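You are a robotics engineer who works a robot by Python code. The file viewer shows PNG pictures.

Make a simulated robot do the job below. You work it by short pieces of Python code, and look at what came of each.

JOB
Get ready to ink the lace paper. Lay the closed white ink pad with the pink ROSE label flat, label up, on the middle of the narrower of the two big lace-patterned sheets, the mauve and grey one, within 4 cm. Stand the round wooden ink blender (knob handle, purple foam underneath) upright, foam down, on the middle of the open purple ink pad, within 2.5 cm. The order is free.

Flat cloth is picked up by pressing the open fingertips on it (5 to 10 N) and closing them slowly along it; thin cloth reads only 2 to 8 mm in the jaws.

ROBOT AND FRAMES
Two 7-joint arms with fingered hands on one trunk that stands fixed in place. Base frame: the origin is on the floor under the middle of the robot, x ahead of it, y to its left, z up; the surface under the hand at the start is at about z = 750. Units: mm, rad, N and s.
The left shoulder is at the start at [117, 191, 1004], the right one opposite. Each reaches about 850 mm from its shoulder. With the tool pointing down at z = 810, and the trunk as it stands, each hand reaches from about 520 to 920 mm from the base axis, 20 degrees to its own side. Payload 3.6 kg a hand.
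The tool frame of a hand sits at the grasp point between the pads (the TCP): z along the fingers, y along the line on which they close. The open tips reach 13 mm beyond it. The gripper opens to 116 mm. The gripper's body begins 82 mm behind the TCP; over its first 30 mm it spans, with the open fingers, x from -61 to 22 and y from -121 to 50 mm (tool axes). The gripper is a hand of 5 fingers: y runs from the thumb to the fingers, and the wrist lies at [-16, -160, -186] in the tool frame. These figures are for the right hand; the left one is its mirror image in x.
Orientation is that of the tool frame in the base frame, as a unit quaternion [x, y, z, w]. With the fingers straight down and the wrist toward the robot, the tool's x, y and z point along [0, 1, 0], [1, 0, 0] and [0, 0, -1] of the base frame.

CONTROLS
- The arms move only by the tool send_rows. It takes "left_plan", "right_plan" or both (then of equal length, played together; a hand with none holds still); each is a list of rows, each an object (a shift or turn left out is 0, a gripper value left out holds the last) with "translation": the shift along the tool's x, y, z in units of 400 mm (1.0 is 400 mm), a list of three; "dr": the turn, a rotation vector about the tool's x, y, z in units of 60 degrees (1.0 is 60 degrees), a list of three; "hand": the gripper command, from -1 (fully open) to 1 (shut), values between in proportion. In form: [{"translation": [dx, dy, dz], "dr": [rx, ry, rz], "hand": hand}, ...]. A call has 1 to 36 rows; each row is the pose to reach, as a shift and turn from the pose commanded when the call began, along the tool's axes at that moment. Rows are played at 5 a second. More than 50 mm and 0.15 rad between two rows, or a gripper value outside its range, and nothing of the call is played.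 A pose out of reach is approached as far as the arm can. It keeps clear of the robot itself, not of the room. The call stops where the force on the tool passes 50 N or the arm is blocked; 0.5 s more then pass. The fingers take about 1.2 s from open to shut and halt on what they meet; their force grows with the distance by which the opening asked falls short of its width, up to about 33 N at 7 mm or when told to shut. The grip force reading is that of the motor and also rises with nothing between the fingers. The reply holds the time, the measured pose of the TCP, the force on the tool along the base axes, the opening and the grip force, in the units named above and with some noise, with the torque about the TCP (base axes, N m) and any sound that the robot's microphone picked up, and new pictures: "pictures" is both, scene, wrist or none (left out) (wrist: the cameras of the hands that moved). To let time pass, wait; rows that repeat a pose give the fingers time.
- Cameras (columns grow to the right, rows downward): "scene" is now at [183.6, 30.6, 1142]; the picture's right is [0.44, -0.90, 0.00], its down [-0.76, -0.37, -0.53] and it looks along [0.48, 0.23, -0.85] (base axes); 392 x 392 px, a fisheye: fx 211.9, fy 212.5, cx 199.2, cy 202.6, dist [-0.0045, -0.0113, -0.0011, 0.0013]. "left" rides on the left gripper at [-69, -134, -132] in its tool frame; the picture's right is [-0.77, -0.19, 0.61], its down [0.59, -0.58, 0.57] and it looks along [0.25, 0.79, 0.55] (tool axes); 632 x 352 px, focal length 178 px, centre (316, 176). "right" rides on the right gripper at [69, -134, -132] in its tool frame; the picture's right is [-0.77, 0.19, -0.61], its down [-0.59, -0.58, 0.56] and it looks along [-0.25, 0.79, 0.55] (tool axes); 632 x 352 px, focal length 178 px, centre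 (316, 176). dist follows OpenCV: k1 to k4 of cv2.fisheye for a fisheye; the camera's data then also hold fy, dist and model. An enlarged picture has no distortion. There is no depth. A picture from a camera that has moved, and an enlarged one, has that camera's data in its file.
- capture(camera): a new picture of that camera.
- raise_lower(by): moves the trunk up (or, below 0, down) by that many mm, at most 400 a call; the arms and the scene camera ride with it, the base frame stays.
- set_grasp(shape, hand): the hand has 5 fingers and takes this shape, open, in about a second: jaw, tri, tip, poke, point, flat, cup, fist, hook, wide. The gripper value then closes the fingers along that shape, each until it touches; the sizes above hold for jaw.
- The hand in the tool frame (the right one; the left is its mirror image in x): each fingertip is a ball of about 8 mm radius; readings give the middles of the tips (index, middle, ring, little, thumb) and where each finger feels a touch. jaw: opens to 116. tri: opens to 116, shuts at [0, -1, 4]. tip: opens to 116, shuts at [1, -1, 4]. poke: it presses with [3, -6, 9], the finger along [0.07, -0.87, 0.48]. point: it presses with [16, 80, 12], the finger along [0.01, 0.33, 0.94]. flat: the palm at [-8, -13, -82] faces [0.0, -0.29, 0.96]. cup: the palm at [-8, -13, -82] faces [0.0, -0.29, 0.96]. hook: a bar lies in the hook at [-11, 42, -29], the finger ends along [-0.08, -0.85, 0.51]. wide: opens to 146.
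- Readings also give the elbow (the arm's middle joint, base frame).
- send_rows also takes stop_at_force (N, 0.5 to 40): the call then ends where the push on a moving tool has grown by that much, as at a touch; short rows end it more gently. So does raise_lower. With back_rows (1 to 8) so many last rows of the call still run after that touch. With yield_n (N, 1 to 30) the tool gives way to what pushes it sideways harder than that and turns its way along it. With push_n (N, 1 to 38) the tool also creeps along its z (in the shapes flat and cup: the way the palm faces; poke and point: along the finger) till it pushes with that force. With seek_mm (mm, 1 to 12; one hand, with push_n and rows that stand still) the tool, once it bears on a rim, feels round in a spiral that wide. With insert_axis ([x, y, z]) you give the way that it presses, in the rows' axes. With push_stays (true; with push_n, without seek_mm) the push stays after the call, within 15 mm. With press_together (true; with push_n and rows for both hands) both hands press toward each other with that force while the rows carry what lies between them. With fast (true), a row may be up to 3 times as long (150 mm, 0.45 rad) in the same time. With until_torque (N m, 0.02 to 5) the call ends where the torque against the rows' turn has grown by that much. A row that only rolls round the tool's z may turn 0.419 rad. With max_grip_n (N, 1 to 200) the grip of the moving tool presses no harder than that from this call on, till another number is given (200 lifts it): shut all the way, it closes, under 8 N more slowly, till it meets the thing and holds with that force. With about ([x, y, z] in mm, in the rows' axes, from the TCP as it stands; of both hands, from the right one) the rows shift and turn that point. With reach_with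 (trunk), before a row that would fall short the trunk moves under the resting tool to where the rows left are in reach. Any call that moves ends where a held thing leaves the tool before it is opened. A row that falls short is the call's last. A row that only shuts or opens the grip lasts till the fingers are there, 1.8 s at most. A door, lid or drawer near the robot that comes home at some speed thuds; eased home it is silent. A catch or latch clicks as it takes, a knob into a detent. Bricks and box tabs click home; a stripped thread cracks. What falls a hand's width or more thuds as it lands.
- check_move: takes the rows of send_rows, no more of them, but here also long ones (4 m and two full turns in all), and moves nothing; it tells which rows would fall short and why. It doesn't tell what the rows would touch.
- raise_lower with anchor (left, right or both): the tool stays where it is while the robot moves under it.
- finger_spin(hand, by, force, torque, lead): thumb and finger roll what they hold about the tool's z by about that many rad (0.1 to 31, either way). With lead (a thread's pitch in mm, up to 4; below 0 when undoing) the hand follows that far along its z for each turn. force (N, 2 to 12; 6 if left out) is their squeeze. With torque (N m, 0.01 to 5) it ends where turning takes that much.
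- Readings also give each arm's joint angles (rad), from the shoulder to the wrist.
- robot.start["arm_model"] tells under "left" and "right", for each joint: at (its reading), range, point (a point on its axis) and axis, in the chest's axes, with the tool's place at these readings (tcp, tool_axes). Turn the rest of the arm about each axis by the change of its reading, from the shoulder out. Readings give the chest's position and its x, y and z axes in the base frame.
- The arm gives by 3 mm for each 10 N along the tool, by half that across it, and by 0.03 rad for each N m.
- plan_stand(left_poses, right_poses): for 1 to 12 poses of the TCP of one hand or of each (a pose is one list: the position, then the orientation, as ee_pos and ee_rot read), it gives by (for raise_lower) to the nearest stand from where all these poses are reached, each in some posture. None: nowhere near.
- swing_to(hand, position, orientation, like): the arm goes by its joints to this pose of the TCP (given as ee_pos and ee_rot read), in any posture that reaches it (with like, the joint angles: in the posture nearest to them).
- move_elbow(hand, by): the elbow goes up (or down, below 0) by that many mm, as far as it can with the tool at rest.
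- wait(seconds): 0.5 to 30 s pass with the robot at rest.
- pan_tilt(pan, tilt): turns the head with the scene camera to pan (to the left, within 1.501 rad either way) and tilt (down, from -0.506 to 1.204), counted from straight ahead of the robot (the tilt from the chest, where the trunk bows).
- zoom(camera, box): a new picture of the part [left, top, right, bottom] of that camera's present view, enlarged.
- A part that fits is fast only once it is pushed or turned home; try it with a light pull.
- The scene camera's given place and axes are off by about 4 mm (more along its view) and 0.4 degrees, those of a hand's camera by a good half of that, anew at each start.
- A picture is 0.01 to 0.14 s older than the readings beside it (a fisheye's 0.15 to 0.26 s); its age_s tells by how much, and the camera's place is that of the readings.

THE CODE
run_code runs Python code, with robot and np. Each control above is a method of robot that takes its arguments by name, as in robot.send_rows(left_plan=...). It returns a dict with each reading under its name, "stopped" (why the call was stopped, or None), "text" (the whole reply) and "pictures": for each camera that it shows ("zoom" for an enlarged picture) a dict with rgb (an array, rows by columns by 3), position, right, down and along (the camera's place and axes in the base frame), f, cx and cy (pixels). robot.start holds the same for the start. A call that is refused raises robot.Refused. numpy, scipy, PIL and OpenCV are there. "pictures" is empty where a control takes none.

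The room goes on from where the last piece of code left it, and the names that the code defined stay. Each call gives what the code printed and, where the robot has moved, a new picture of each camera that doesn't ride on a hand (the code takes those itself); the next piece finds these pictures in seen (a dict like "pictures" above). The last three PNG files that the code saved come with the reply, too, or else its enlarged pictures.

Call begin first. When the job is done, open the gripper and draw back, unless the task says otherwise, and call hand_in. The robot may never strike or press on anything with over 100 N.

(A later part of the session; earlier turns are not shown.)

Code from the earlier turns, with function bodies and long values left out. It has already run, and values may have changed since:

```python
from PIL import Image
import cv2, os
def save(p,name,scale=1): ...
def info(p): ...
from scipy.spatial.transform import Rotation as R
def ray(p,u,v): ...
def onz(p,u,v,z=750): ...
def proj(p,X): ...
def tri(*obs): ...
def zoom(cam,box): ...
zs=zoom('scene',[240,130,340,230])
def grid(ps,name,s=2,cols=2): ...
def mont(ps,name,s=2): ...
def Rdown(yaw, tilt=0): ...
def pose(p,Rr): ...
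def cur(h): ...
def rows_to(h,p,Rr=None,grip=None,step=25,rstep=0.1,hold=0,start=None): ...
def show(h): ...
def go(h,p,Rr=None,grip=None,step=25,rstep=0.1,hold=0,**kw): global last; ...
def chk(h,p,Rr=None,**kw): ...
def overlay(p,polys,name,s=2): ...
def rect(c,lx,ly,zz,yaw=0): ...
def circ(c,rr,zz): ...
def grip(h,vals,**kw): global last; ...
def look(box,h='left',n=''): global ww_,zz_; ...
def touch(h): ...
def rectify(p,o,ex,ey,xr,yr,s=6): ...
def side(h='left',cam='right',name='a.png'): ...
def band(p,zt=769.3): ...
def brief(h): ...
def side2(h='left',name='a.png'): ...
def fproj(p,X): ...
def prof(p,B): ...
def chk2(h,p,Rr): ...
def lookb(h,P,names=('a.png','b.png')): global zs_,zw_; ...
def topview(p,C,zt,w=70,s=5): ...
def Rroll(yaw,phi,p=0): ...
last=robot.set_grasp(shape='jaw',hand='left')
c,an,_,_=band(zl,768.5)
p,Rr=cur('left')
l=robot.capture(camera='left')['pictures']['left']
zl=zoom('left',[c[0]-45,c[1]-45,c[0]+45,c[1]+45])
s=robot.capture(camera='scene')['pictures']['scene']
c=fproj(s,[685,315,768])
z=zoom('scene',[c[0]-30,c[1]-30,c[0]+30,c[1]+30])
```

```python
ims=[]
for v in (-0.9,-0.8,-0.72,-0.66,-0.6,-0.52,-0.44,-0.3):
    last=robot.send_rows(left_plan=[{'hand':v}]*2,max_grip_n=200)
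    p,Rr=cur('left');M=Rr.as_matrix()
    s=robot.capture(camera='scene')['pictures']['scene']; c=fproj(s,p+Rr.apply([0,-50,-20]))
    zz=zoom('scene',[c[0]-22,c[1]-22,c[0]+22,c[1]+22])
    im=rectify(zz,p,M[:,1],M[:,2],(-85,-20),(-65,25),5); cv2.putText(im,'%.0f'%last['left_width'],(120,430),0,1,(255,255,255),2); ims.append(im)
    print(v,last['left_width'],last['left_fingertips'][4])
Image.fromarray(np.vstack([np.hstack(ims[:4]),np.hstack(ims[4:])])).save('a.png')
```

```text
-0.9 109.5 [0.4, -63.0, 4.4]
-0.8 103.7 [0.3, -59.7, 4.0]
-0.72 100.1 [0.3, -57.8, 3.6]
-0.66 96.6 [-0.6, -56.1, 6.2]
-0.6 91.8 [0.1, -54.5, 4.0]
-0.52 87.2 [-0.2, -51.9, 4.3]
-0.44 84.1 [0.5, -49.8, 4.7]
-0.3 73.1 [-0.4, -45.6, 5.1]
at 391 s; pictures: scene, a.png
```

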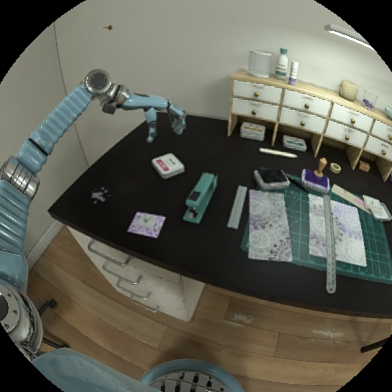

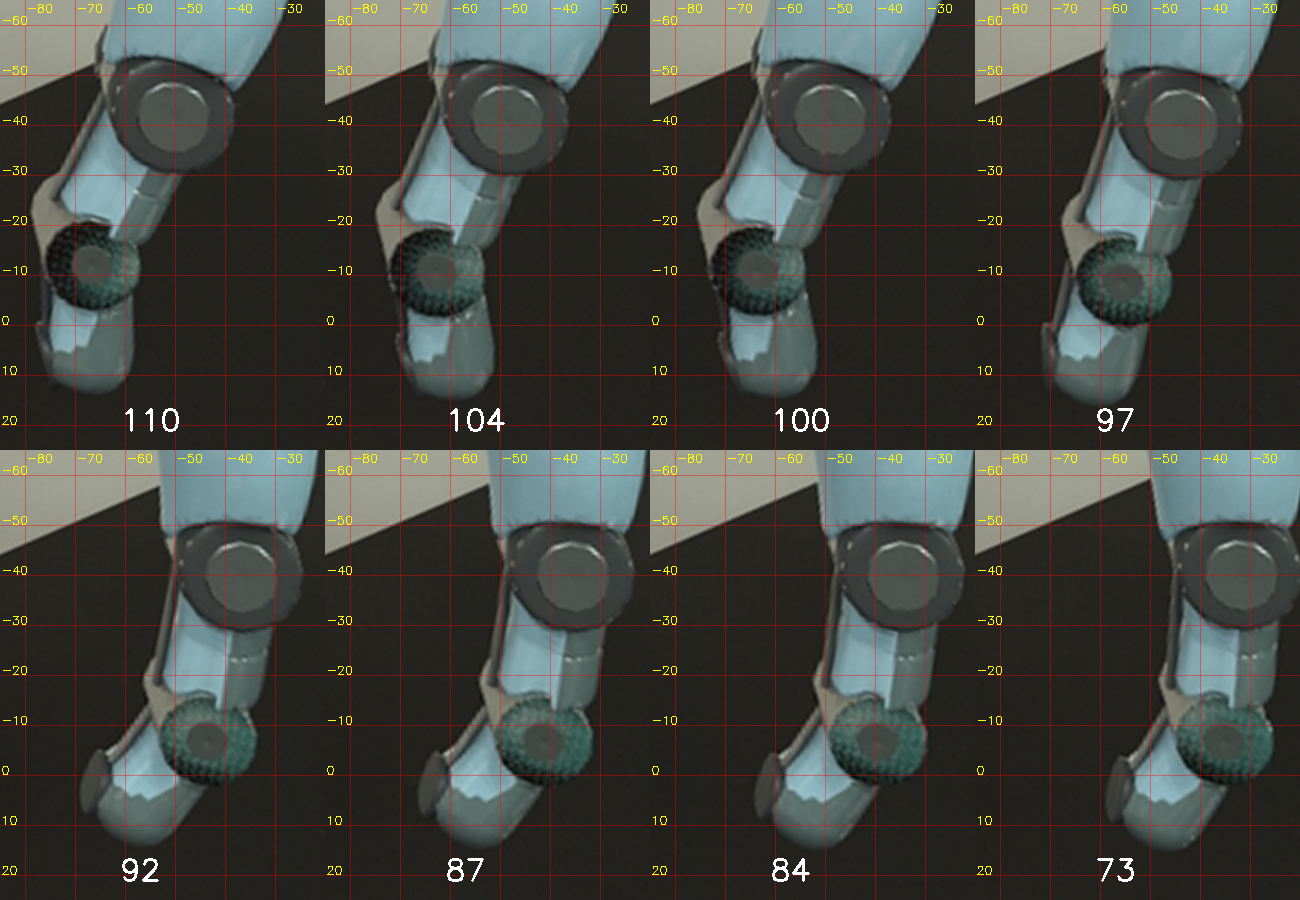

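```python
Image.fromarray(np.hstack([topview(zl,[685,313],768),topview(z,[685,313],768)])).save('a.png')
grip('left',[-1,-1])
chk2('left',[685,313,875],Rdown(52.5));chk2('left',[685,313,765],Rdown(52.5))
for yaw in (11,0,-10,-20): chk2('left',[570,-28,768],Rdown(yaw))
```

```text
left pos [685.8 313.1 874.7] yaw -38.3 z-axis [0.004, -0.005, -1.0] F [-0.7, -0.1, 0.9] T [0.03, 0.01, -0.02] w 107.2 gf 0.0 elbow [294.7, 444.4, 964.3] q [1.065, 1.244, -0.326, 1.323, 1.676, -1.178, -0.497] stop None
 tips [[-9.2, 65.3, 5.0], [9.9, 65.9, 4.2], [28.1, 66.5, -0.7], [43.7, 66.1, -20.0], [-0.9, -67.4, 4.0]] touch None
left [685, 313, 875] | every row is in reach
left [685, 313, 765] | every row is in reach
left [570, -28, 768] | every row is in reach
left [570, -28, 768] | every row is in reach
left [570, -28, 768] | every row is in reach
left [570, -28, 768] | every row is in reach
at 398 s; pictures: scene, a.png
```

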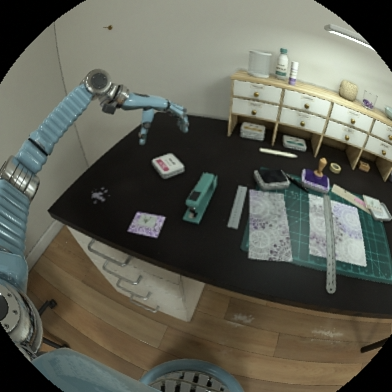

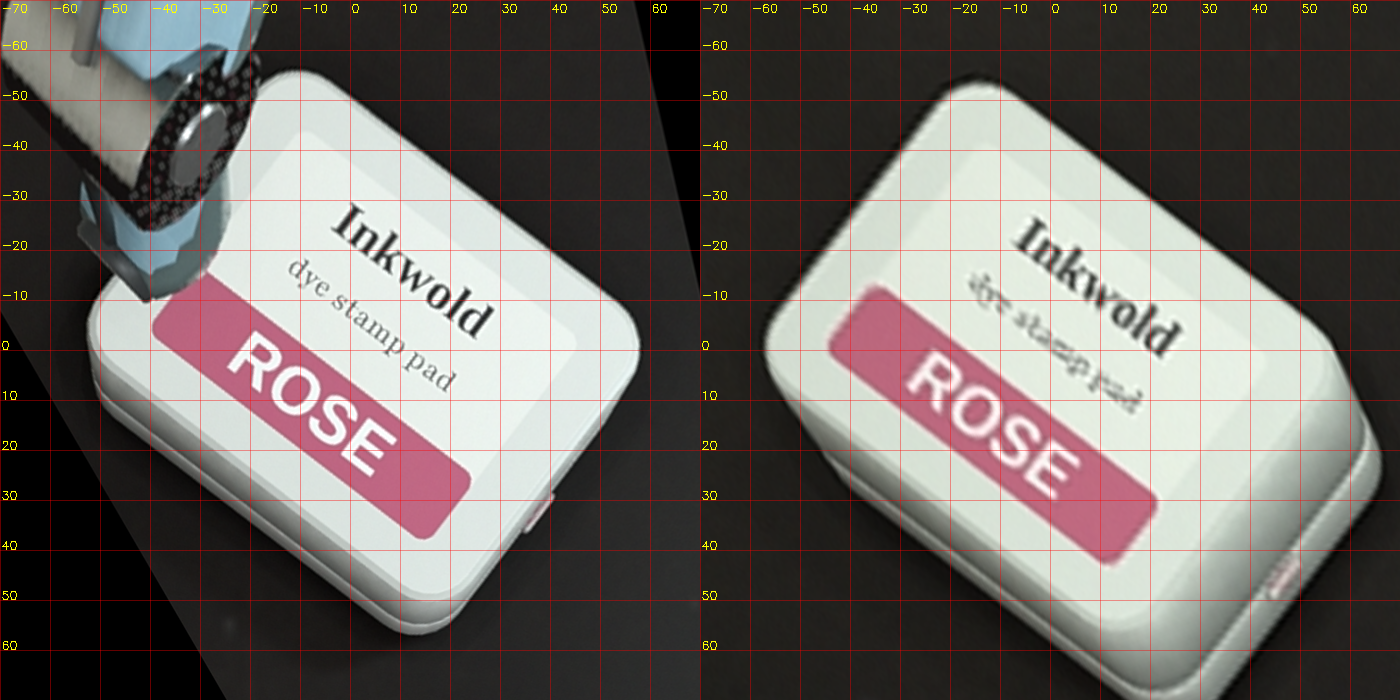

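```python
grip('left',[-0.92,-0.92])
go('left',[685,313,870],Rdown(52.5),rstep=0.07,hold=2); print(last['chest position'])
go('left',[685,313,800],Rdown(52.5),step=10,hold=3)
last=robot.wait(seconds=0.5); show('left');touch('left')
zl=zoom('left',[280,150,400,290]); print(band(zl,768.5))
p,Rr=cur('left')
pol=[rect([685,313],76,97,768,-37.5)]+[[p+Rr.apply(t)] for t in last['left_fingertips']]
overlay(zl,pol,'a.png')
```

```text
left pos [685.8 313.1 874.7] yaw -38.3 z-axis [0.004, -0.005, -1.0] F [0.5, -0.2, -0.4] T [0.02, -0.02, 0.0] w 112.7 gf 0.1 elbow [294.7, 444.4, 964.3] q [1.065, 1.244, -0.326, 1.323, 1.676, -1.178, -0.497] stop None
 tips [[-8.5, 62.9, 4.9], [10.0, 63.7, 5.3], [28.2, 65.1, 0.5], [44.3, 64.6, -18.6], [-0.3, -64.7, 4.5]] touch None
left pos [683.7 314.1 871.2] yaw 52.8 z-axis [0.001, 0.004, -1.0] F [0.1, 0.9, 0.6] T [0.0, 0.0, 0.02] w 112.7 gf 0.1 elbow [367.6, 376.6, 962.3] q [1.337, 1.007, -0.667, 1.648, 0.503, -1.934, 1.421] stop None
[82.2, -0.4, 1007.3]
left pos [686.6 311.2 798.4] yaw 52.2 z-axis [0.001, 0.002, -1.0] F [-1.0, -0.8, -0.2] T [0.01, -0.01, 0.01] w 112.7 gf 0.1 elbow [357.6, 377.1, 930.4] q [1.215, 0.962, -0.719, 1.632, 0.429, -1.822, 1.499] stop None
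left pos [686.6 311.2 798.6] yaw 52.2 z-axis [0.001, 0.002, -1.0] F [0.1, -0.3, -0.1] T [0.0, 0.02, 0.0] w 112.7 gf 0.0 elbow [357.6, 377.1, 930.4] q [1.216, 0.963, -0.719, 1.632, 0.429, -1.822, 1.499] stop None
 tips [[-8.5, 62.9, 4.9], [10.0, 63.7, 5.3], [28.2, 65.1, 0.5], [44.3, 64.6, -18.6], [-0.3, -64.7, 4.5]] touch None
(array([690.9, 311.5]), -37.2, 14.5, 59.1)
at 409 s; pictures: scene, a.png
```

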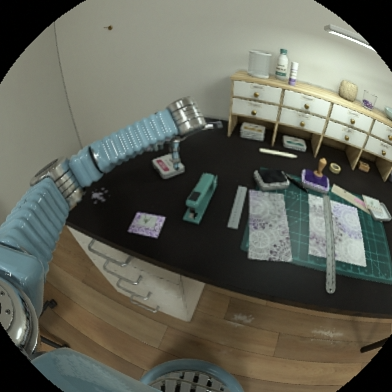

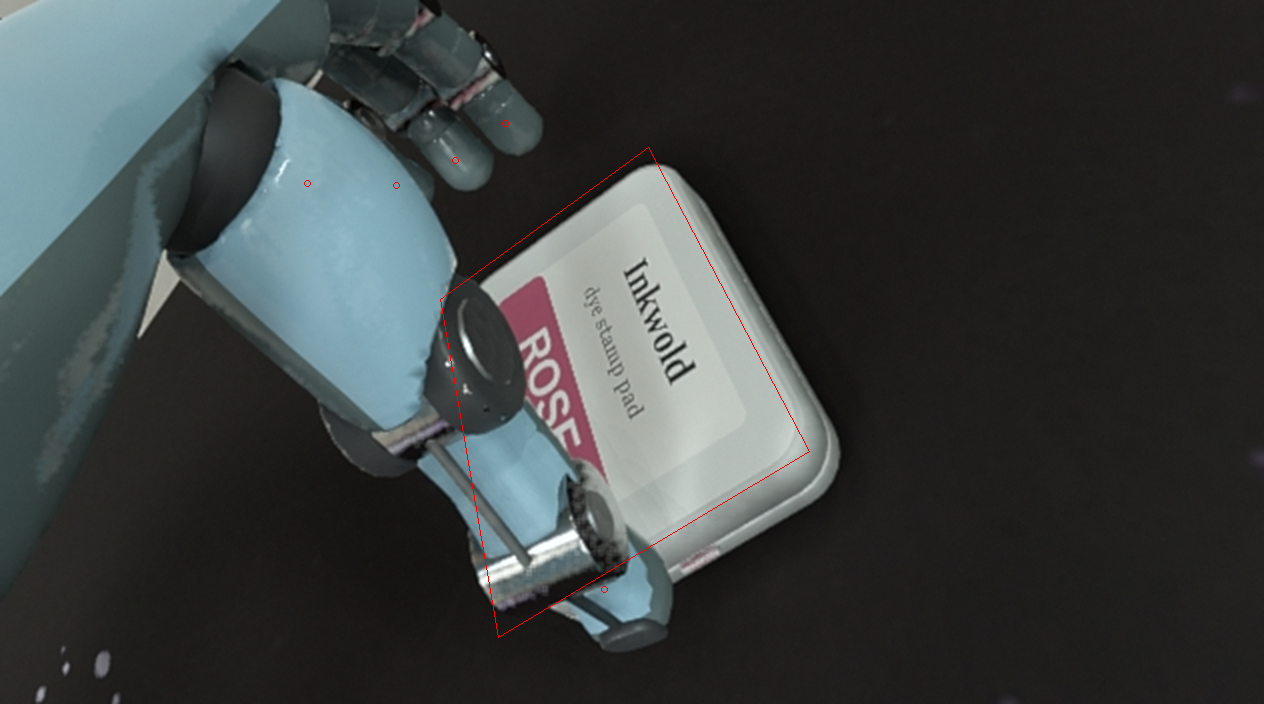

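```python
go('left',[685,312.5,783],Rdown(52.5),step=6,hold=1)
go('left',[685,312.5,765],Rdown(52.5),step=2,stop_at_force=2,hold=2); brief('left')
if last['left_ee_pos'][2]<768:
    grip('left',[-0.85,-0.8,-0.75,-0.7,-0.65,-0.6,-0.6],max_grip_n=5)
    last=robot.wait(seconds=0.5); brief('left')
    for i in range(6):
        last=robot.send_rows(left_plan=[{'translation':[0,0,-2/400]}]*2); brief('left')
        t=last.get('left_touch')
        if not t or t[4] is None or t[4][2]>8: break
lookb('left',[685,313,775])
```

```text
left pos [685.1 313.6 784.3] yaw 52.4 z-axis [-0.003, -0.001, -1.0] F [-0.2, 0.8, 0.2] T [-0.02, 0.03, 0.03] w 112.7 gf 0.1 elbow [354.6, 378.0, 921.2] q [1.187, 0.958, -0.719, 1.628, 0.421, -1.801, 1.513] stop None
left pos [681.9 312.6 764.8] yaw 52.4 z-axis [-0.001, -0.004, -1.0] F [-0.4, 0.3, 0.3] T [0.0, 0.02, -0.03] w 112.7 gf 0.1 elbow [348.8, 380.9, 914.1] q [1.154, 0.944, -0.728, 1.625, 0.396, -1.777, 1.534] stop None
412.6 [681.9, 312.6, 764.8] w 112.7 gf 0.1 F [-0.28, 0.09, -0.03] thumb [-0.3, -64.7, 4.5] touch None None
left pos [682.8 312.  766.4] yaw 52.3 z-axis [-0.003, -0.009, -1.0] F [-0.4, -1.1, 1.7] T [-0.16, 0.08, -0.04] w 96.1 gf 5.1 elbow [351.6, 383.1, 912.1] q [1.155, 0.946, -0.724, 1.625, 0.401, -1.778, 1.531] stop None
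 tips [[-7.8, 56.3, 4.7], [9.9, 56.2, 3.8], [28.1, 54.2, -1.4], [43.3, 54.2, -16.2], [0.4, -59.3, 3.9]] touch [[-8.1, 50.0, 4.5], [9.5, 50.4, 4.6], [24.7, 47.8, -1.3], None, [-0.8, -48.2, -1.2]]
416.0 [682.8, 311.9, 766.5] w 96.1 gf 5.1 F [-0.85, -0.56, 2.49] thumb [0.4, -59.3, 3.9] touch [[-7.7, 50.4, 6.1], [10.2, 49.6, 4.3], [25.0, 48.3, -0.8], None, [-1.0, -48.4, -2.8]] None
416.6 [683.9, 311.8, 767.5] w 96.1 gf 4.8 F [0.1, -0.4, 0.0] thumb [-0.3, -57.8, 4.3] touch [[-8.6, 49.6, 4.7], [10.2, 50.0, 4.9], [24.9, 47.3, -1.4], None, [-1.3, -47.4, -1.6]] None
417.2 [684.0, 312.1, 768.9] w 96.1 gf 5.2 F [-0.4, -0.1, -0.7] thumb [-0.3, -57.8, 4.3] touch [[-8.6, 50.1, 4.7], [9.7, 50.3, 5.1], [25.1, 47.9, -1.6], None, [-0.8, -48.5, 1.0]] None
417.7 [685.5, 312.8, 771.3] w 96.1 gf 5.0 F [-0.5, -0.2, 0.0] thumb [0.1, -57.5, 6.0] touch [[-7.8, 49.3, 4.8], [9.8, 47.9, 4.2], [25.2, 47.5, -1.7], None, [-1.0, -48.2, 3.0]] None
418.2 [684.2, 311.8, 772.4] w 96.1 gf 5.6 F [0.4, -0.1, -0.7] thumb [0.4, -57.6, 5.9] touch [[-8.3, 49.7, 5.6], [10.6, 48.9, 4.7], [25.4, 48.8, -0.2], None, [-1.0, -48.3, 2.7]] None
418.9 [684.6, 310.7, 774.7] w 96.1 gf 5.0 F [-0.6, -0.2, -0.4] thumb [0.5, -55.9, 5.5] touch [[-8.4, 49.9, 4.6], [9.8, 48.9, 4.7], [24.8, 47.8, -0.6], None, [-1.2, -47.8, 3.1]] None
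419.6 [684.9, 310.6, 776.3] w 96.0 gf 4.5 F [0.1, -0.9, -0.2] thumb [0.3, -57.2, 6.5] touch [[-7.9, 49.4, 4.7], [10.5, 49.2, 5.8], [24.8, 48.5, 0.9], None, [-0.6, -48.3, 3.3]] None
at 420 s; pictures: scene, a.png, b.png
```

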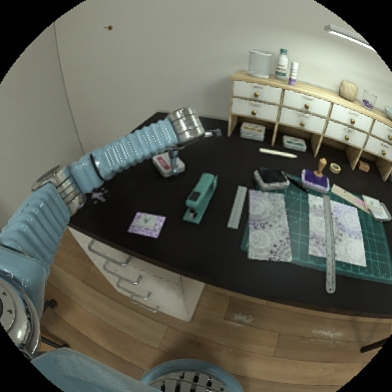

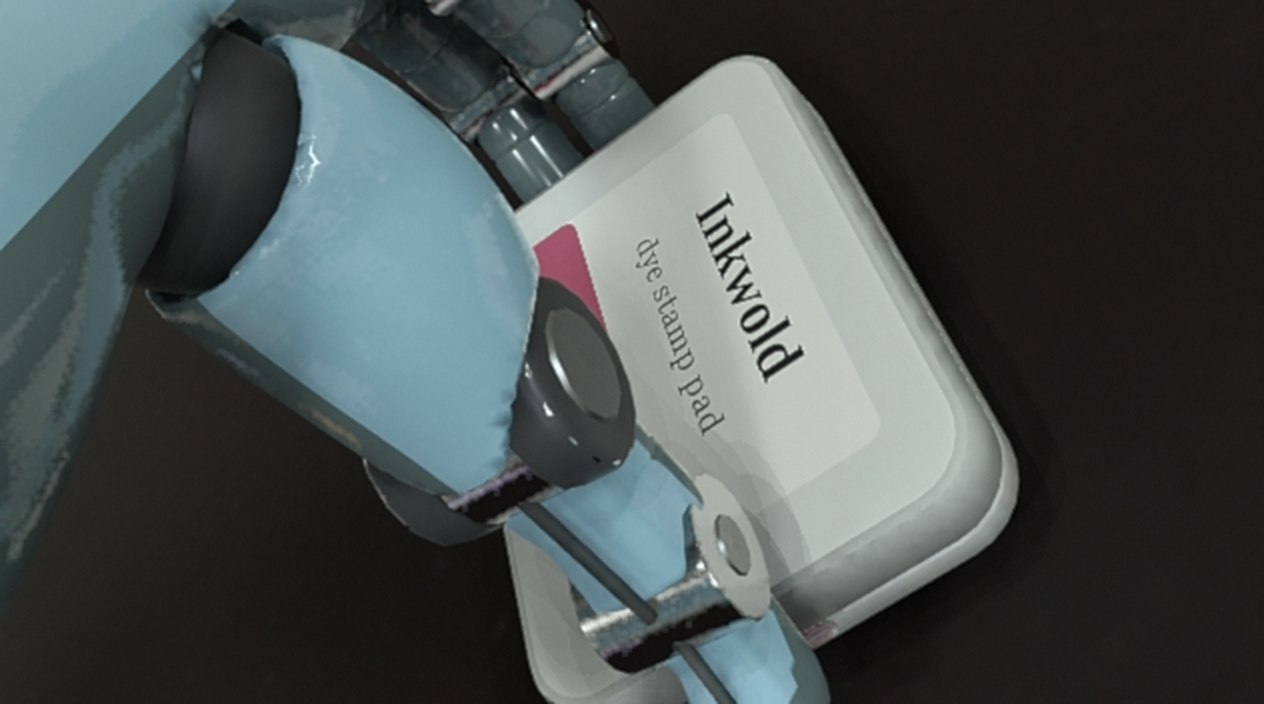

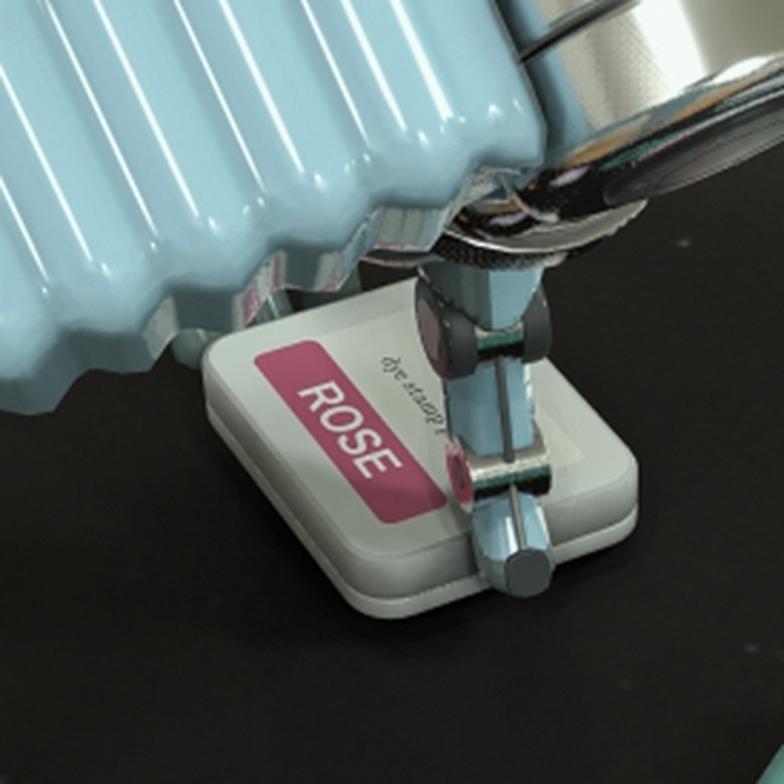

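```python
last=robot.send_rows(left_plan=[{'translation':[0,0,-d/400]} for d in (2,4,6,8,8)]); brief('left')
za=zoom('left',[290,165,400,275])
for i in range(5):
    last=robot.wait(seconds=2); brief('left')
zb2=zoom('left',[290,165,400,275])
mont([za,zb2],'c.png',1)
lookb('left',[685,313,780])
```

```text
420.7 [685.0, 312.0, 783.2] w 95.9 gf 5.0 F [0.6, -0.2, -1.2] thumb [0.5, -56.5, 5.9] touch [[-7.8, 48.6, 5.8], [10.0, 48.9, 4.8], [24.5, 46.5, 0.8], None, [0.1, -48.1, 5.0]] None
422.7 [684.9, 312.0, 783.0] w 95.9 gf 5.3 F [-0.05, 0.07, -0.6] thumb [-0.6, -57.3, 5.8] touch [[-8.9, 49.1, 5.0], [10.1, 48.5, 4.9], None, None, [-0.6, -48.9, 5.1]] None
424.7 [684.9, 312.0, 783.0] w 95.9 gf 4.9 F [-0.09, -0.02, -0.57] thumb [0.1, -56.5, 6.4] touch [[-9.1, 49.4, 4.7], [10.2, 48.5, 4.4], [24.6, 47.2, 0.2], None, [-0.1, -48.8, 5.1]] None
426.7 [684.9, 312.0, 783.0] w 95.9 gf 4.8 F [0.0, 0.11, -0.64] thumb [0.1, -56.5, 6.4] touch [[-9.5, 49.1, 5.5], [9.4, 49.5, 5.4], [24.9, 47.3, -0.4], None, [0.4, -49.3, 5.4]] None
428.7 [684.9, 312.0, 783.0] w 95.9 gf 4.8 F [0.04, 0.02, -0.54] thumb [0.1, -56.5, 6.4] touch [[-9.2, 48.2, 4.7], [10.4, 49.1, 5.4], [25.3, 46.7, 0.0], None, [-0.1, -49.4, 5.5]] None
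430.7 [684.9, 312.0, 783.0] w 96.1 gf 5.1 F [-0.14, -0.15, -0.71] thumb [-0.4, -57.2, 6.2] touch [[-8.2, 48.4, 6.0], [9.8, 47.6, 5.2], [24.8, 47.0, 0.1], None, [-0.1, -49.7, 5.3]] None
cell 632 352
at 431 s; pictures: scene, c.png, a.png, b.png
```

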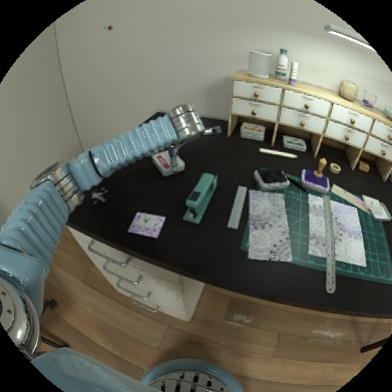

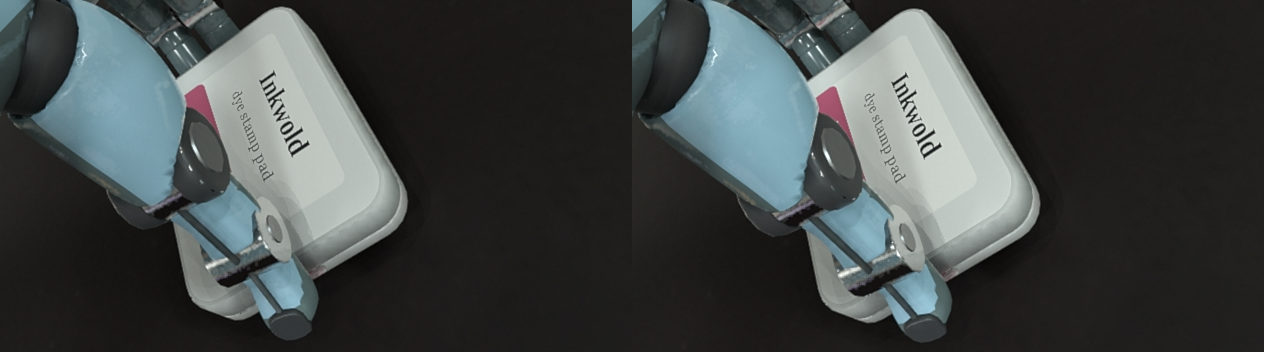

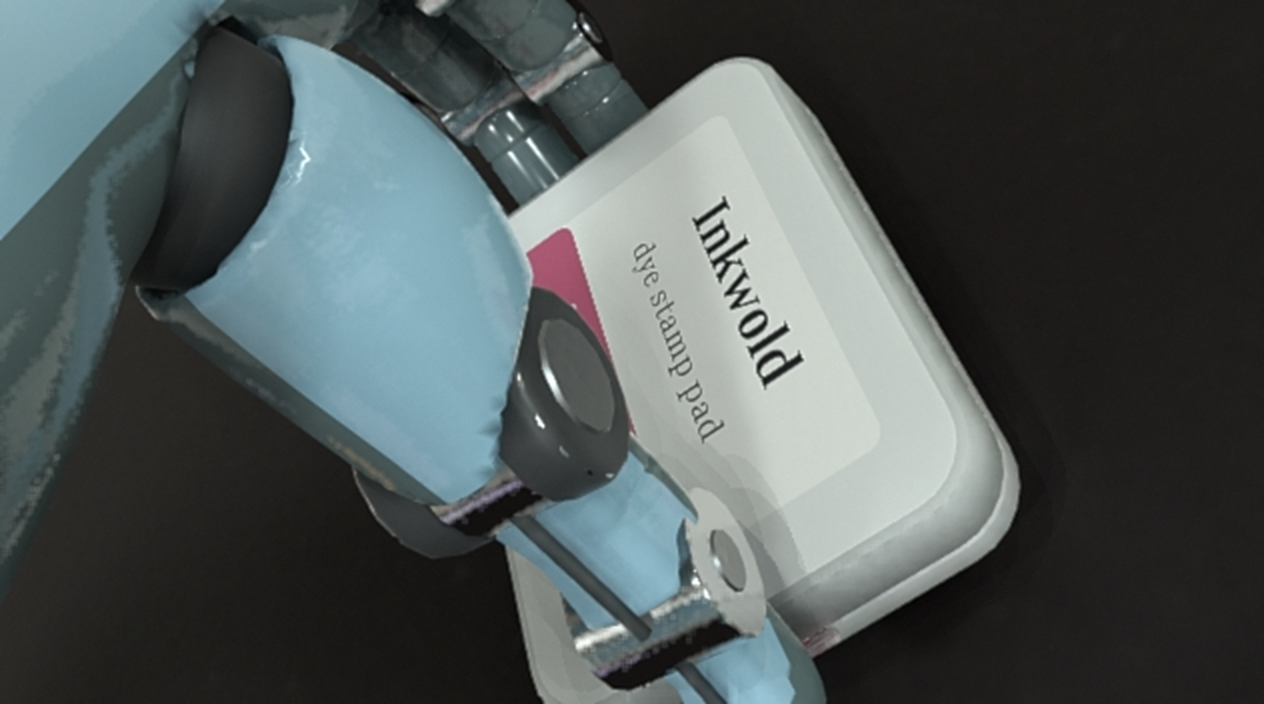

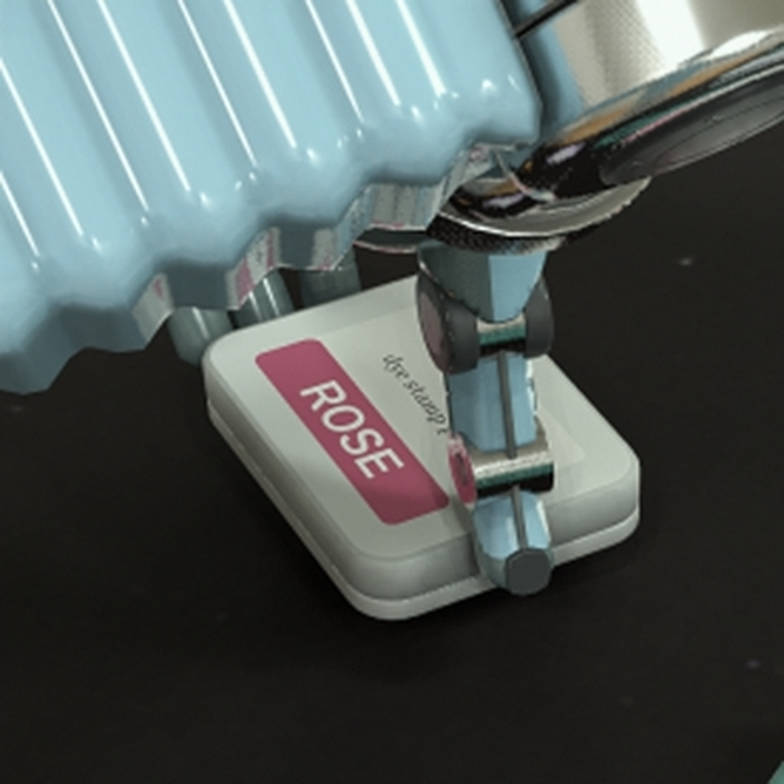

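```python
def smooth(h,p,Rr,n,**kw):
    global last
    p0,R0=cur(h); d=R0.inv().apply(np.array(p,float)-p0); rv=(R0.inv()*Rr).as_rotvec()
    rows=[]
    for i in range(1,n+1):
        s=0.5-0.5*np.cos(np.pi*i/n); rows.append({'translation':(d*s/400).tolist(),'dr':(rv*s/(np.pi/3)).tolist()})
    rows.append(rows[-1])
    o=robot.check_move(**{h+'_plan':rows})['text']
    if 'every row is in reach' not in o: print(o); raise SystemError
    last=robot.send_rows(**{h+'_plan':rows},**kw); brief(h); print('   elbow',last[h+'_elbow'],'chest',last['chest position'])
smooth('left',[675,300,800],Rdown(15),22)
def held(): 
    t=last.get('left_touch'); return bool(t) and t[4] is not None and last['left_width']>94 and last['stopped'] is None
if held(): smooth('left',[665,285,845],Rdown(10),10)
if held(): smooth('left',[590,10,845],Rdown(8),30)
if held(): smooth('left',[572,-28,795],Rdown(8),12)
last=robot.wait(seconds=0.5); show('left')
s=robot.capture(camera='scene')['pictures']['scene']; save(s,'c.png',3)
l=robot.capture(camera='left')['pictures']['left']; save(l,'a.png',2)
```

```text
435.6 [674.5, 300.5, 802.5] w 95.7 gf 4.9 F [0.0, 0.3, 0.1] thumb [-1.1, -57.3, 6.7] touch [[-7.4, 47.9, 6.4], [9.9, 48.0, 6.3], None, None, [-0.8, -48.7, 6.2]] None
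   elbow [285.2, 450.4, 954.5] chest [82.8, -0.3, 1007.9]
437.9 [665.3, 285.6, 843.2] w 96.0 gf 4.9 F [0.1, 0.5, -1.2] thumb [0.5, -57.3, 6.2] touch [[-7.3, 48.3, 5.9], [10.2, 47.3, 6.1], None, None, [0.3, -49.3, 5.8]] None
   elbow [286.0, 452.2, 975.4] chest [82.8, -0.3, 1007.9]
444.4 [589.6, 7.6, 847.7] w 95.9 gf 5.1 F [0.4, 0.3, -0.9] thumb [0.5, -57.3, 6.2] touch [[-8.8, 48.2, 5.9], [9.7, 47.1, 5.7], None, None, [0.2, -49.0, 6.1]] None
   elbow [418.5, 291.2, 983.1] chest [80.2, -0.2, 1009.3]
447.3 [573.0, -26.5, 794.2] w 95.9 gf 5.4 F [-0.2, 0.1, -0.1] thumb [0.5, -57.3, 6.2] touch [[-7.6, 47.9, 5.9], [9.6, 48.7, 5.8], None, None, [0.8, -48.5, 6.5]] None
   elbow [420.4, 253.4, 946.5] chest [80.2, -0.4, 1009.3]
left pos [573.  -26.3 794.1] yaw 8.0 z-axis [0.006, -0.002, -1.0] F [0.1, -0.2, -0.9] T [-0.02, -0.02, 0.01] w 95.9 gf 5.4 elbow [420.4, 253.4, 946.5] q [1.511, 0.607, -1.147, 2.051, 0.536, -1.871, 1.663] stop None
at 448 s; pictures: scene, c.png, a.png
```

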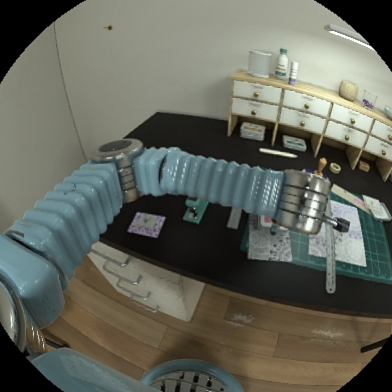

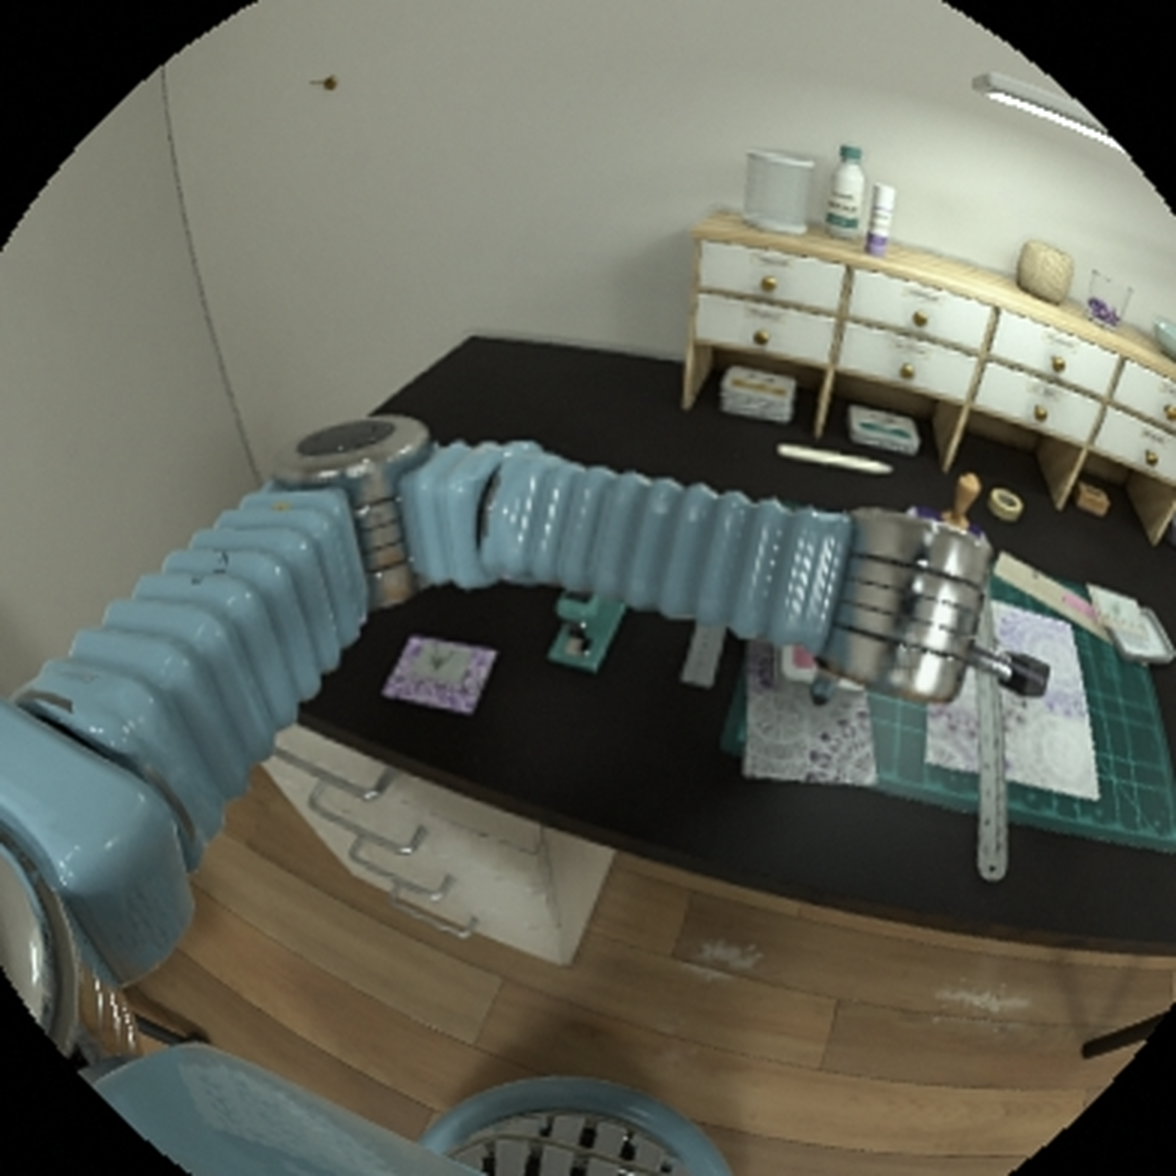

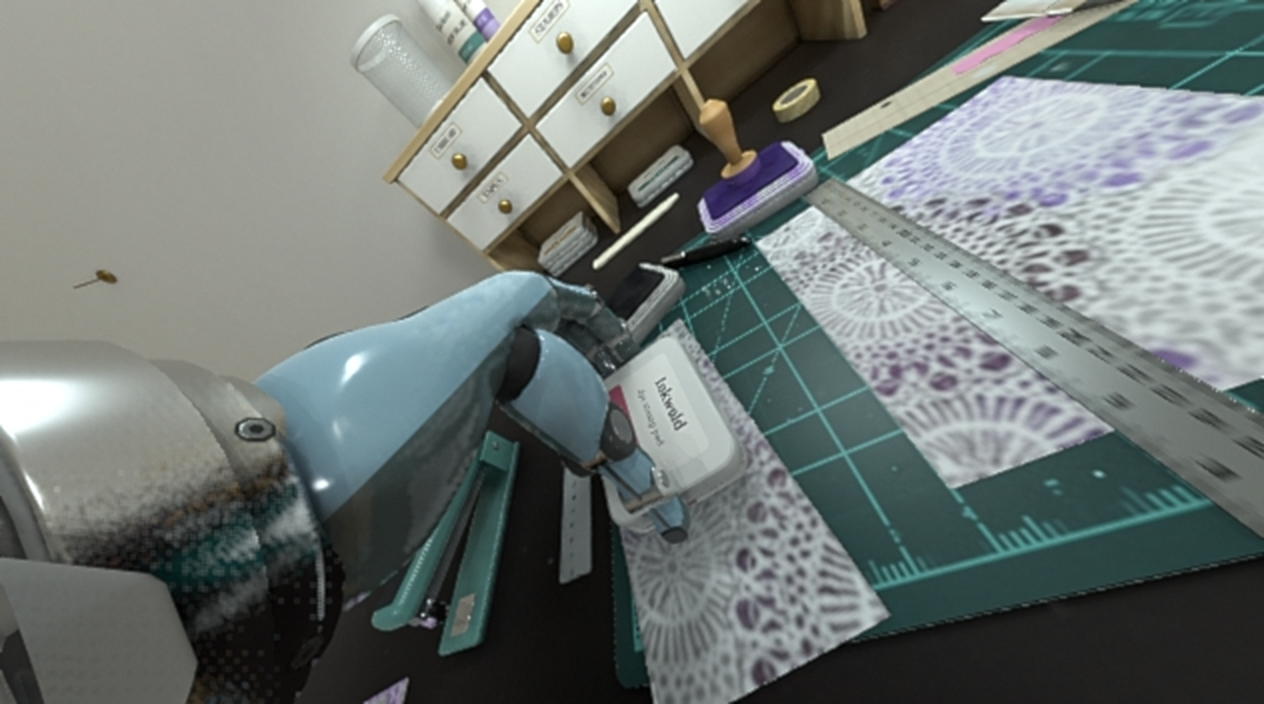

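```python
go('left',[572,-28,779],Rdown(10),step=4,hold=1); brief('left')
go('left',[572,-28,763],Rdown(10),step=0.8,stop_at_force=2); brief('left')
last=robot.wait(seconds=0.5); brief('left')
lookb('left',[572,-28,770])
```

```text
left pos [571.9 -28.  779.4] yaw 9.8 z-axis [-0.0, 0.006, -1.0] F [-0.3, 0.1, -0.7] T [-0.02, 0.01, 0.0] w 95.9 gf 5.1 elbow [421.2, 246.1, 940.8] q [1.501, 0.585, -1.182, 2.023, 0.515, -1.876, 1.698] stop None
448.9 [571.9, -28.0, 779.4] w 95.9 gf 5.1 F [-0.3, 0.1, -0.7] thumb [0.5, -57.3, 6.2] touch [[-7.8, 48.1, 6.0], [9.7, 47.9, 6.4], None, None, [0.7, -49.5, 6.0]] None
left pos [571.4 -28.2 777.4] yaw 9.8 z-axis [-0.002, 0.004, -1.0] F [0.3, 0.6, -1.1] T [-0.01, 0.03, 0.0] w 95.9 gf 4.7 elbow [422.9, 245.9, 939.4] q [1.496, 0.581, -1.183, 2.023, 0.511, -1.874, 1.7] stop stopped in row 6 (left hand): the force on the tool changed by as much as was asked; the commanded pose now lies on the row's line, as far along as the tool got
450.5 [571.4, -28.2, 777.4] w 95.9 gf 4.7 F [0.3, 0.6, -1.1] thumb [0.5, -57.3, 6.2] touch [[-8.1, 48.2, 5.6], [9.1, 47.9, 4.9], None, None, [0.0, -49.3, 5.1]] stopped in row 6 (left hand): the force on the tool changed by as much as was asked; the commanded pose now lies on the row's line, as far along as the tool got
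451.0 [571.4, -28.2, 777.5] w 95.9 gf 5.3 F [-0.01, -0.06, 0.08] thumb [0.5, -57.3, 6.2] touch [[-8.5, 48.2, 6.7], [9.6, 47.2, 4.8], None, None, [-0.5, -49.4, 5.3]] None
at 451 s; pictures: scene, a.png, b.png
```

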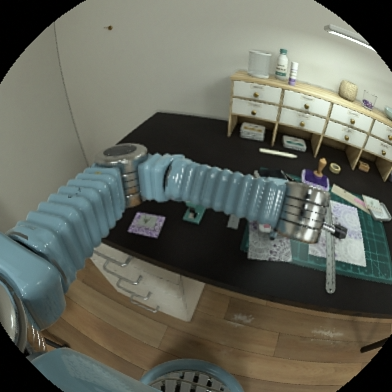

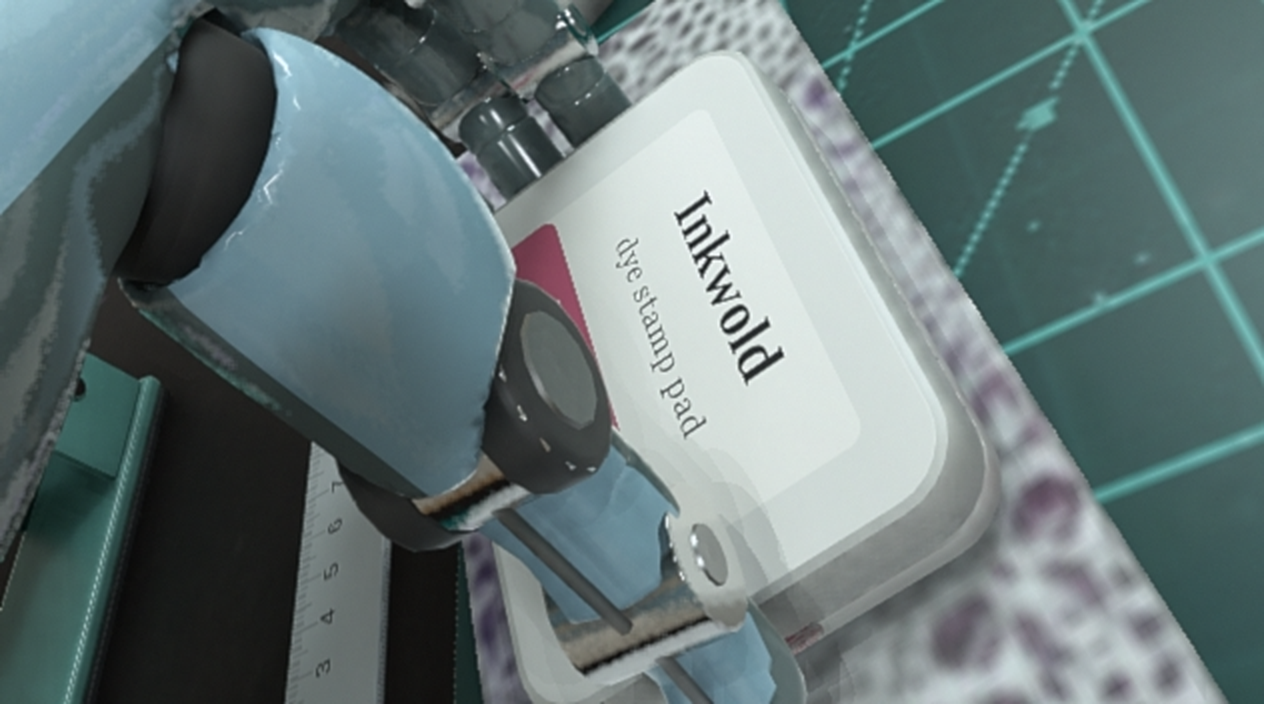

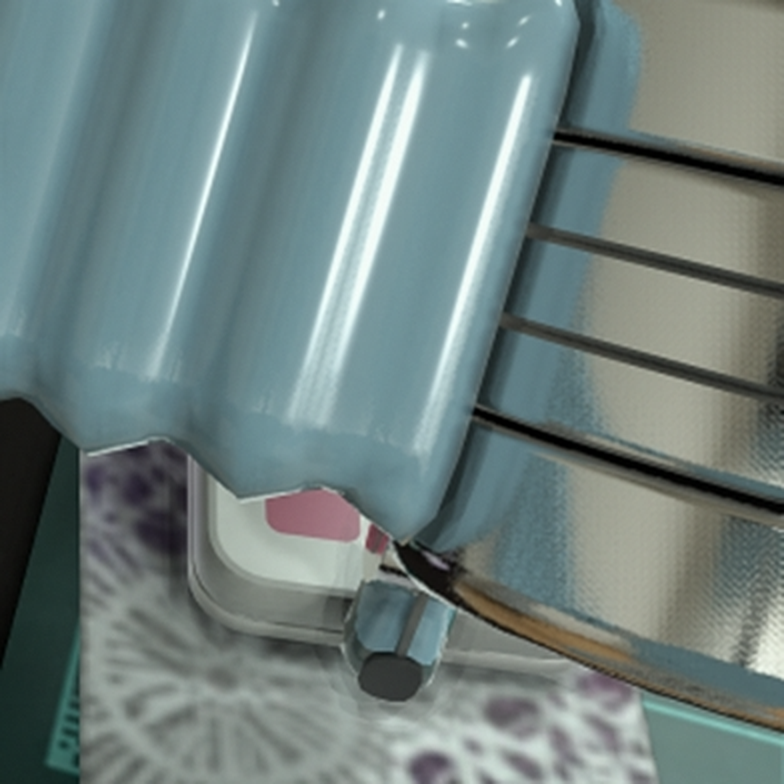

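```python
n=10
last=robot.send_rows(left_plan=[{'dr':[4.0/60*i/n,0,0]} for i in range(1,n+1)],about=[0,-48,24],stop_at_force=2.5); brief('left'); show('left')
last=robot.wait(seconds=0.5); brief('left')
grip('left',[-0.7,-0.74,-0.78,-0.84,-0.92,-0.92])
lookb('left',[572,-28,770])
```

```text
453.3 [573.5, -27.6, 772.9] w 95.9 gf 5.2 F [-0.2, 0.4, 0.4] thumb [0.5, -57.3, 6.2] touch [[-7.6, 47.8, 6.2], [9.8, 48.1, 5.0], None, None, [0.0, -48.6, 5.0]] None
left pos [573.5 -27.6 772.9] yaw 9.8 z-axis [-0.066, -0.004, -0.998] F [-0.2, 0.4, 0.4] T [-0.01, 0.06, 0.0] w 95.9 gf 5.2 elbow [420.8, 250.2, 937.0] q [1.492, 0.583, -1.145, 1.983, 0.578, -1.85, 1.662] stop None
453.9 [573.7, -27.3, 772.8] w 95.9 gf 4.8 F [-0.18, 0.23, 0.65] thumb [0.5, -57.3, 6.2] touch [[-8.0, 48.1, 6.0], [10.1, 48.3, 4.3], None, None, [0.0, -48.8, 5.2]] None
left pos [573.4 -27.6 772.6] yaw 9.8 z-axis [-0.064, -0.004, -0.998] F [-0.2, -0.1, -0.4] T [-0.01, 0.01, 0.0] w 113.8 gf 0.0 elbow [422.0, 249.7, 940.5] q [1.489, 0.585, -1.148, 1.983, 0.572, -1.848, 1.663] stop None
 tips [[-9.3, 63.8, 5.4], [10.2, 63.1, 4.8], [27.3, 63.6, 0.1], [43.5, 62.6, -16.5], [1.2, -63.8, 4.7]] touch None
at 456 s; pictures: scene, a.png, b.png
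```

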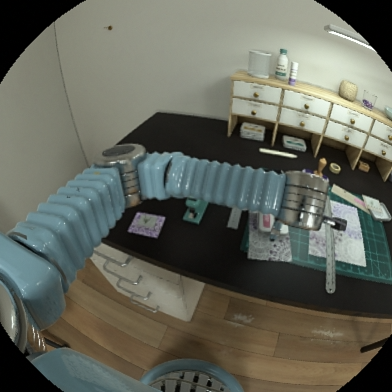

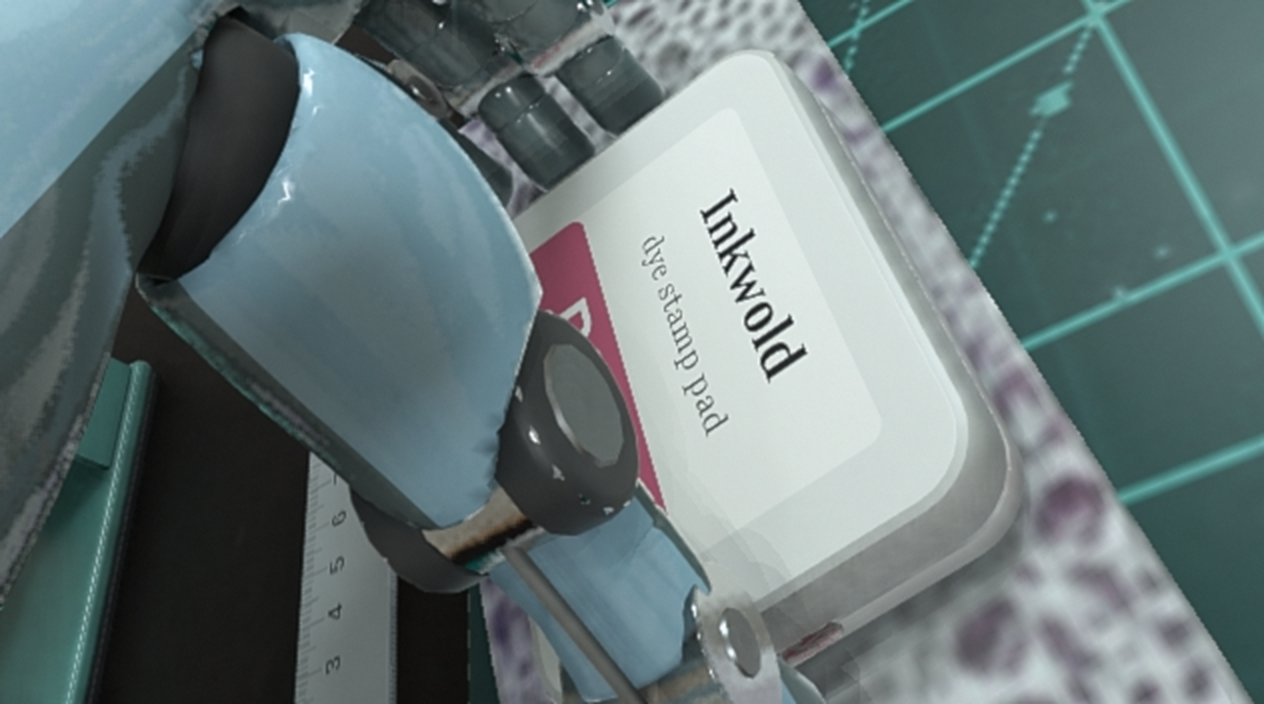

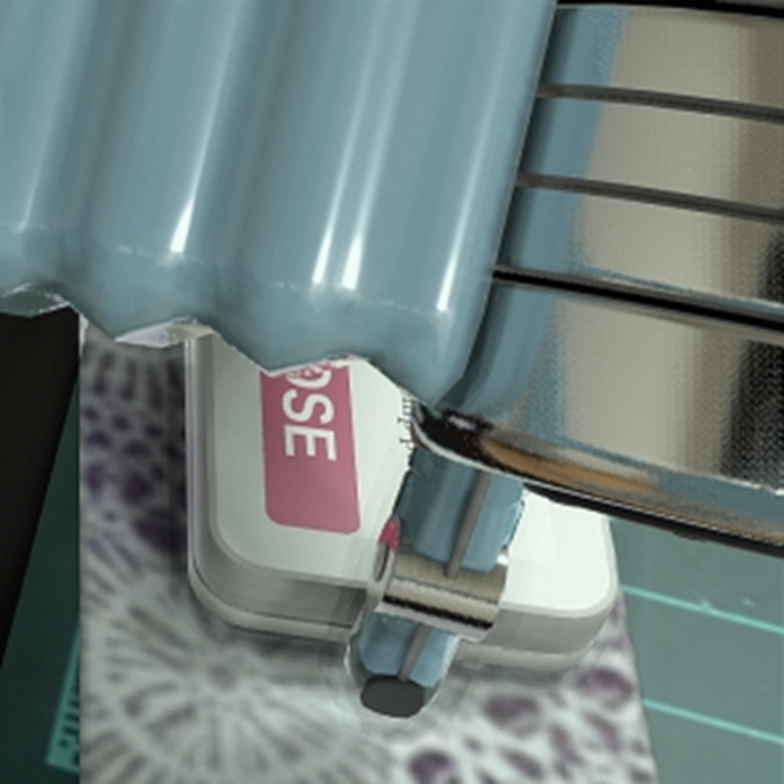

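```python
p,Rr=cur('left')
go('left',p+[0,0,35],Rr,step=5); brief('left')
smooth('left',[585,-10,880],Rdown(0),8)
smooth('left',[640,280,900],Rdown(0),20)
smooth('left',[540,420,920],Rdown(10),12)
grip('left',[-1,-1]); grip('right',[-1,-1])
last=robot.pan_tilt(pan=0.45,tilt=1.009); s=last['pictures']['scene']
zs2=zoom('scene',[240,130,340,230])
print(band(zs2,771.5))
s0=robot.start['pictures']['scene']
mont([s0,s],'a.png',2)
mont([zs,zs2],'b.png',2)
print(info(zs2))
```

```text
left pos [574.4 -28.5 806.7] yaw 10.0 z-axis [-0.074, -0.004, -0.997] F [0.7, -0.6, -0.4] T [0.0, 0.02, 0.0] w 113.8 gf 0.1 elbow [428.0, 251.2, 985.6] q [1.637, 0.637, -1.192, 1.995, 0.735, -1.826, 1.726] stop None
457.9 [574.4, -28.5, 806.7] w 113.8 gf 0.1 F [0.7, -0.6, -0.4] thumb [1.2, -63.8, 4.7] touch None None
459.9 [583.8, -9.1, 881.5] w 113.8 gf 0.1 F [-0.2, -0.6, -0.1] thumb [1.2, -63.8, 4.7] touch None None
   elbow [420.0, 297.3, 1027.1] chest [81.3, -0.8, 1009.8]
464.2 [641.7, 281.8, 898.7] w 113.8 gf 0.1 F [1.2, 0.2, -0.3] thumb [1.2, -63.8, 4.7] touch None None
   elbow [248.6, 469.2, 1068.4] chest [79.9, -0.1, 1014.2]
466.9 [540.8, 419.3, 922.6] w 113.8 gf 0.0 F [0.5, -0.1, 0.4] thumb [0.4, -64.4, 4.1] touch None None
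   elbow [98.0, 468.5, 1154.5] chest [79.8, -0.1, 1014.2]
left pos [540.3 418.9 922.2] yaw 9.7 z-axis [0.002, -0.001, -1.0] F [0.3, 0.1, -0.1] T [-0.01, 0.01, 0.01] w 116.1 gf 0.0 elbow [99.5, 467.9, 1156.9] q [1.171, 2.169, -0.969, 2.094, 1.408, -0.663, 0.808] stop None
 tips [[-8.6, 65.9, 5.2], [10.1, 64.8, 5.1], [26.9, 65.3, 0.4], [43.7, 62.2, -16.7], [-0.1, -67.5, 4.5]] touch None
right pos [ 423.4 -541.2  919.7] yaw -40.1 z-axis [-0.001, 0.006, -1.0] F [0.4, 0.2, 0.1] T [0.01, -0.01, 0.01] w 115.4 gf 0.0 elbow [75.9, -489.9, 913.3] q [-0.052, 1.176, 0.997, 2.152, 0.894, -1.733, 0.696] stop None
 tips [[8.6, 65.2, 5.5], [-8.5, 66.2, 5.4], [-24.7, -26.9, -50.8], [-36.9, -28.2, -59.7], [-0.3, -65.8, 4.2]] touch None
(array([570.4, -33.4]), -80.3, 16.6, 71.3)
cell 784 784
cell 784 784
{'position': [180.2, 30.3, 1148.8], 'right': [0.435, -0.9004, -0.0002], 'down': [-0.7616, -0.3678, -0.5336], 'along': [0.4804, 0.2322, -0.8457], 'f': 616.5, 'cx': -120.9, 'cy': 280.2, 'age_s': 0.2, 'rgb': (392, 392, 3)}
at 470 s; pictures: scene, a.png, b.png
```

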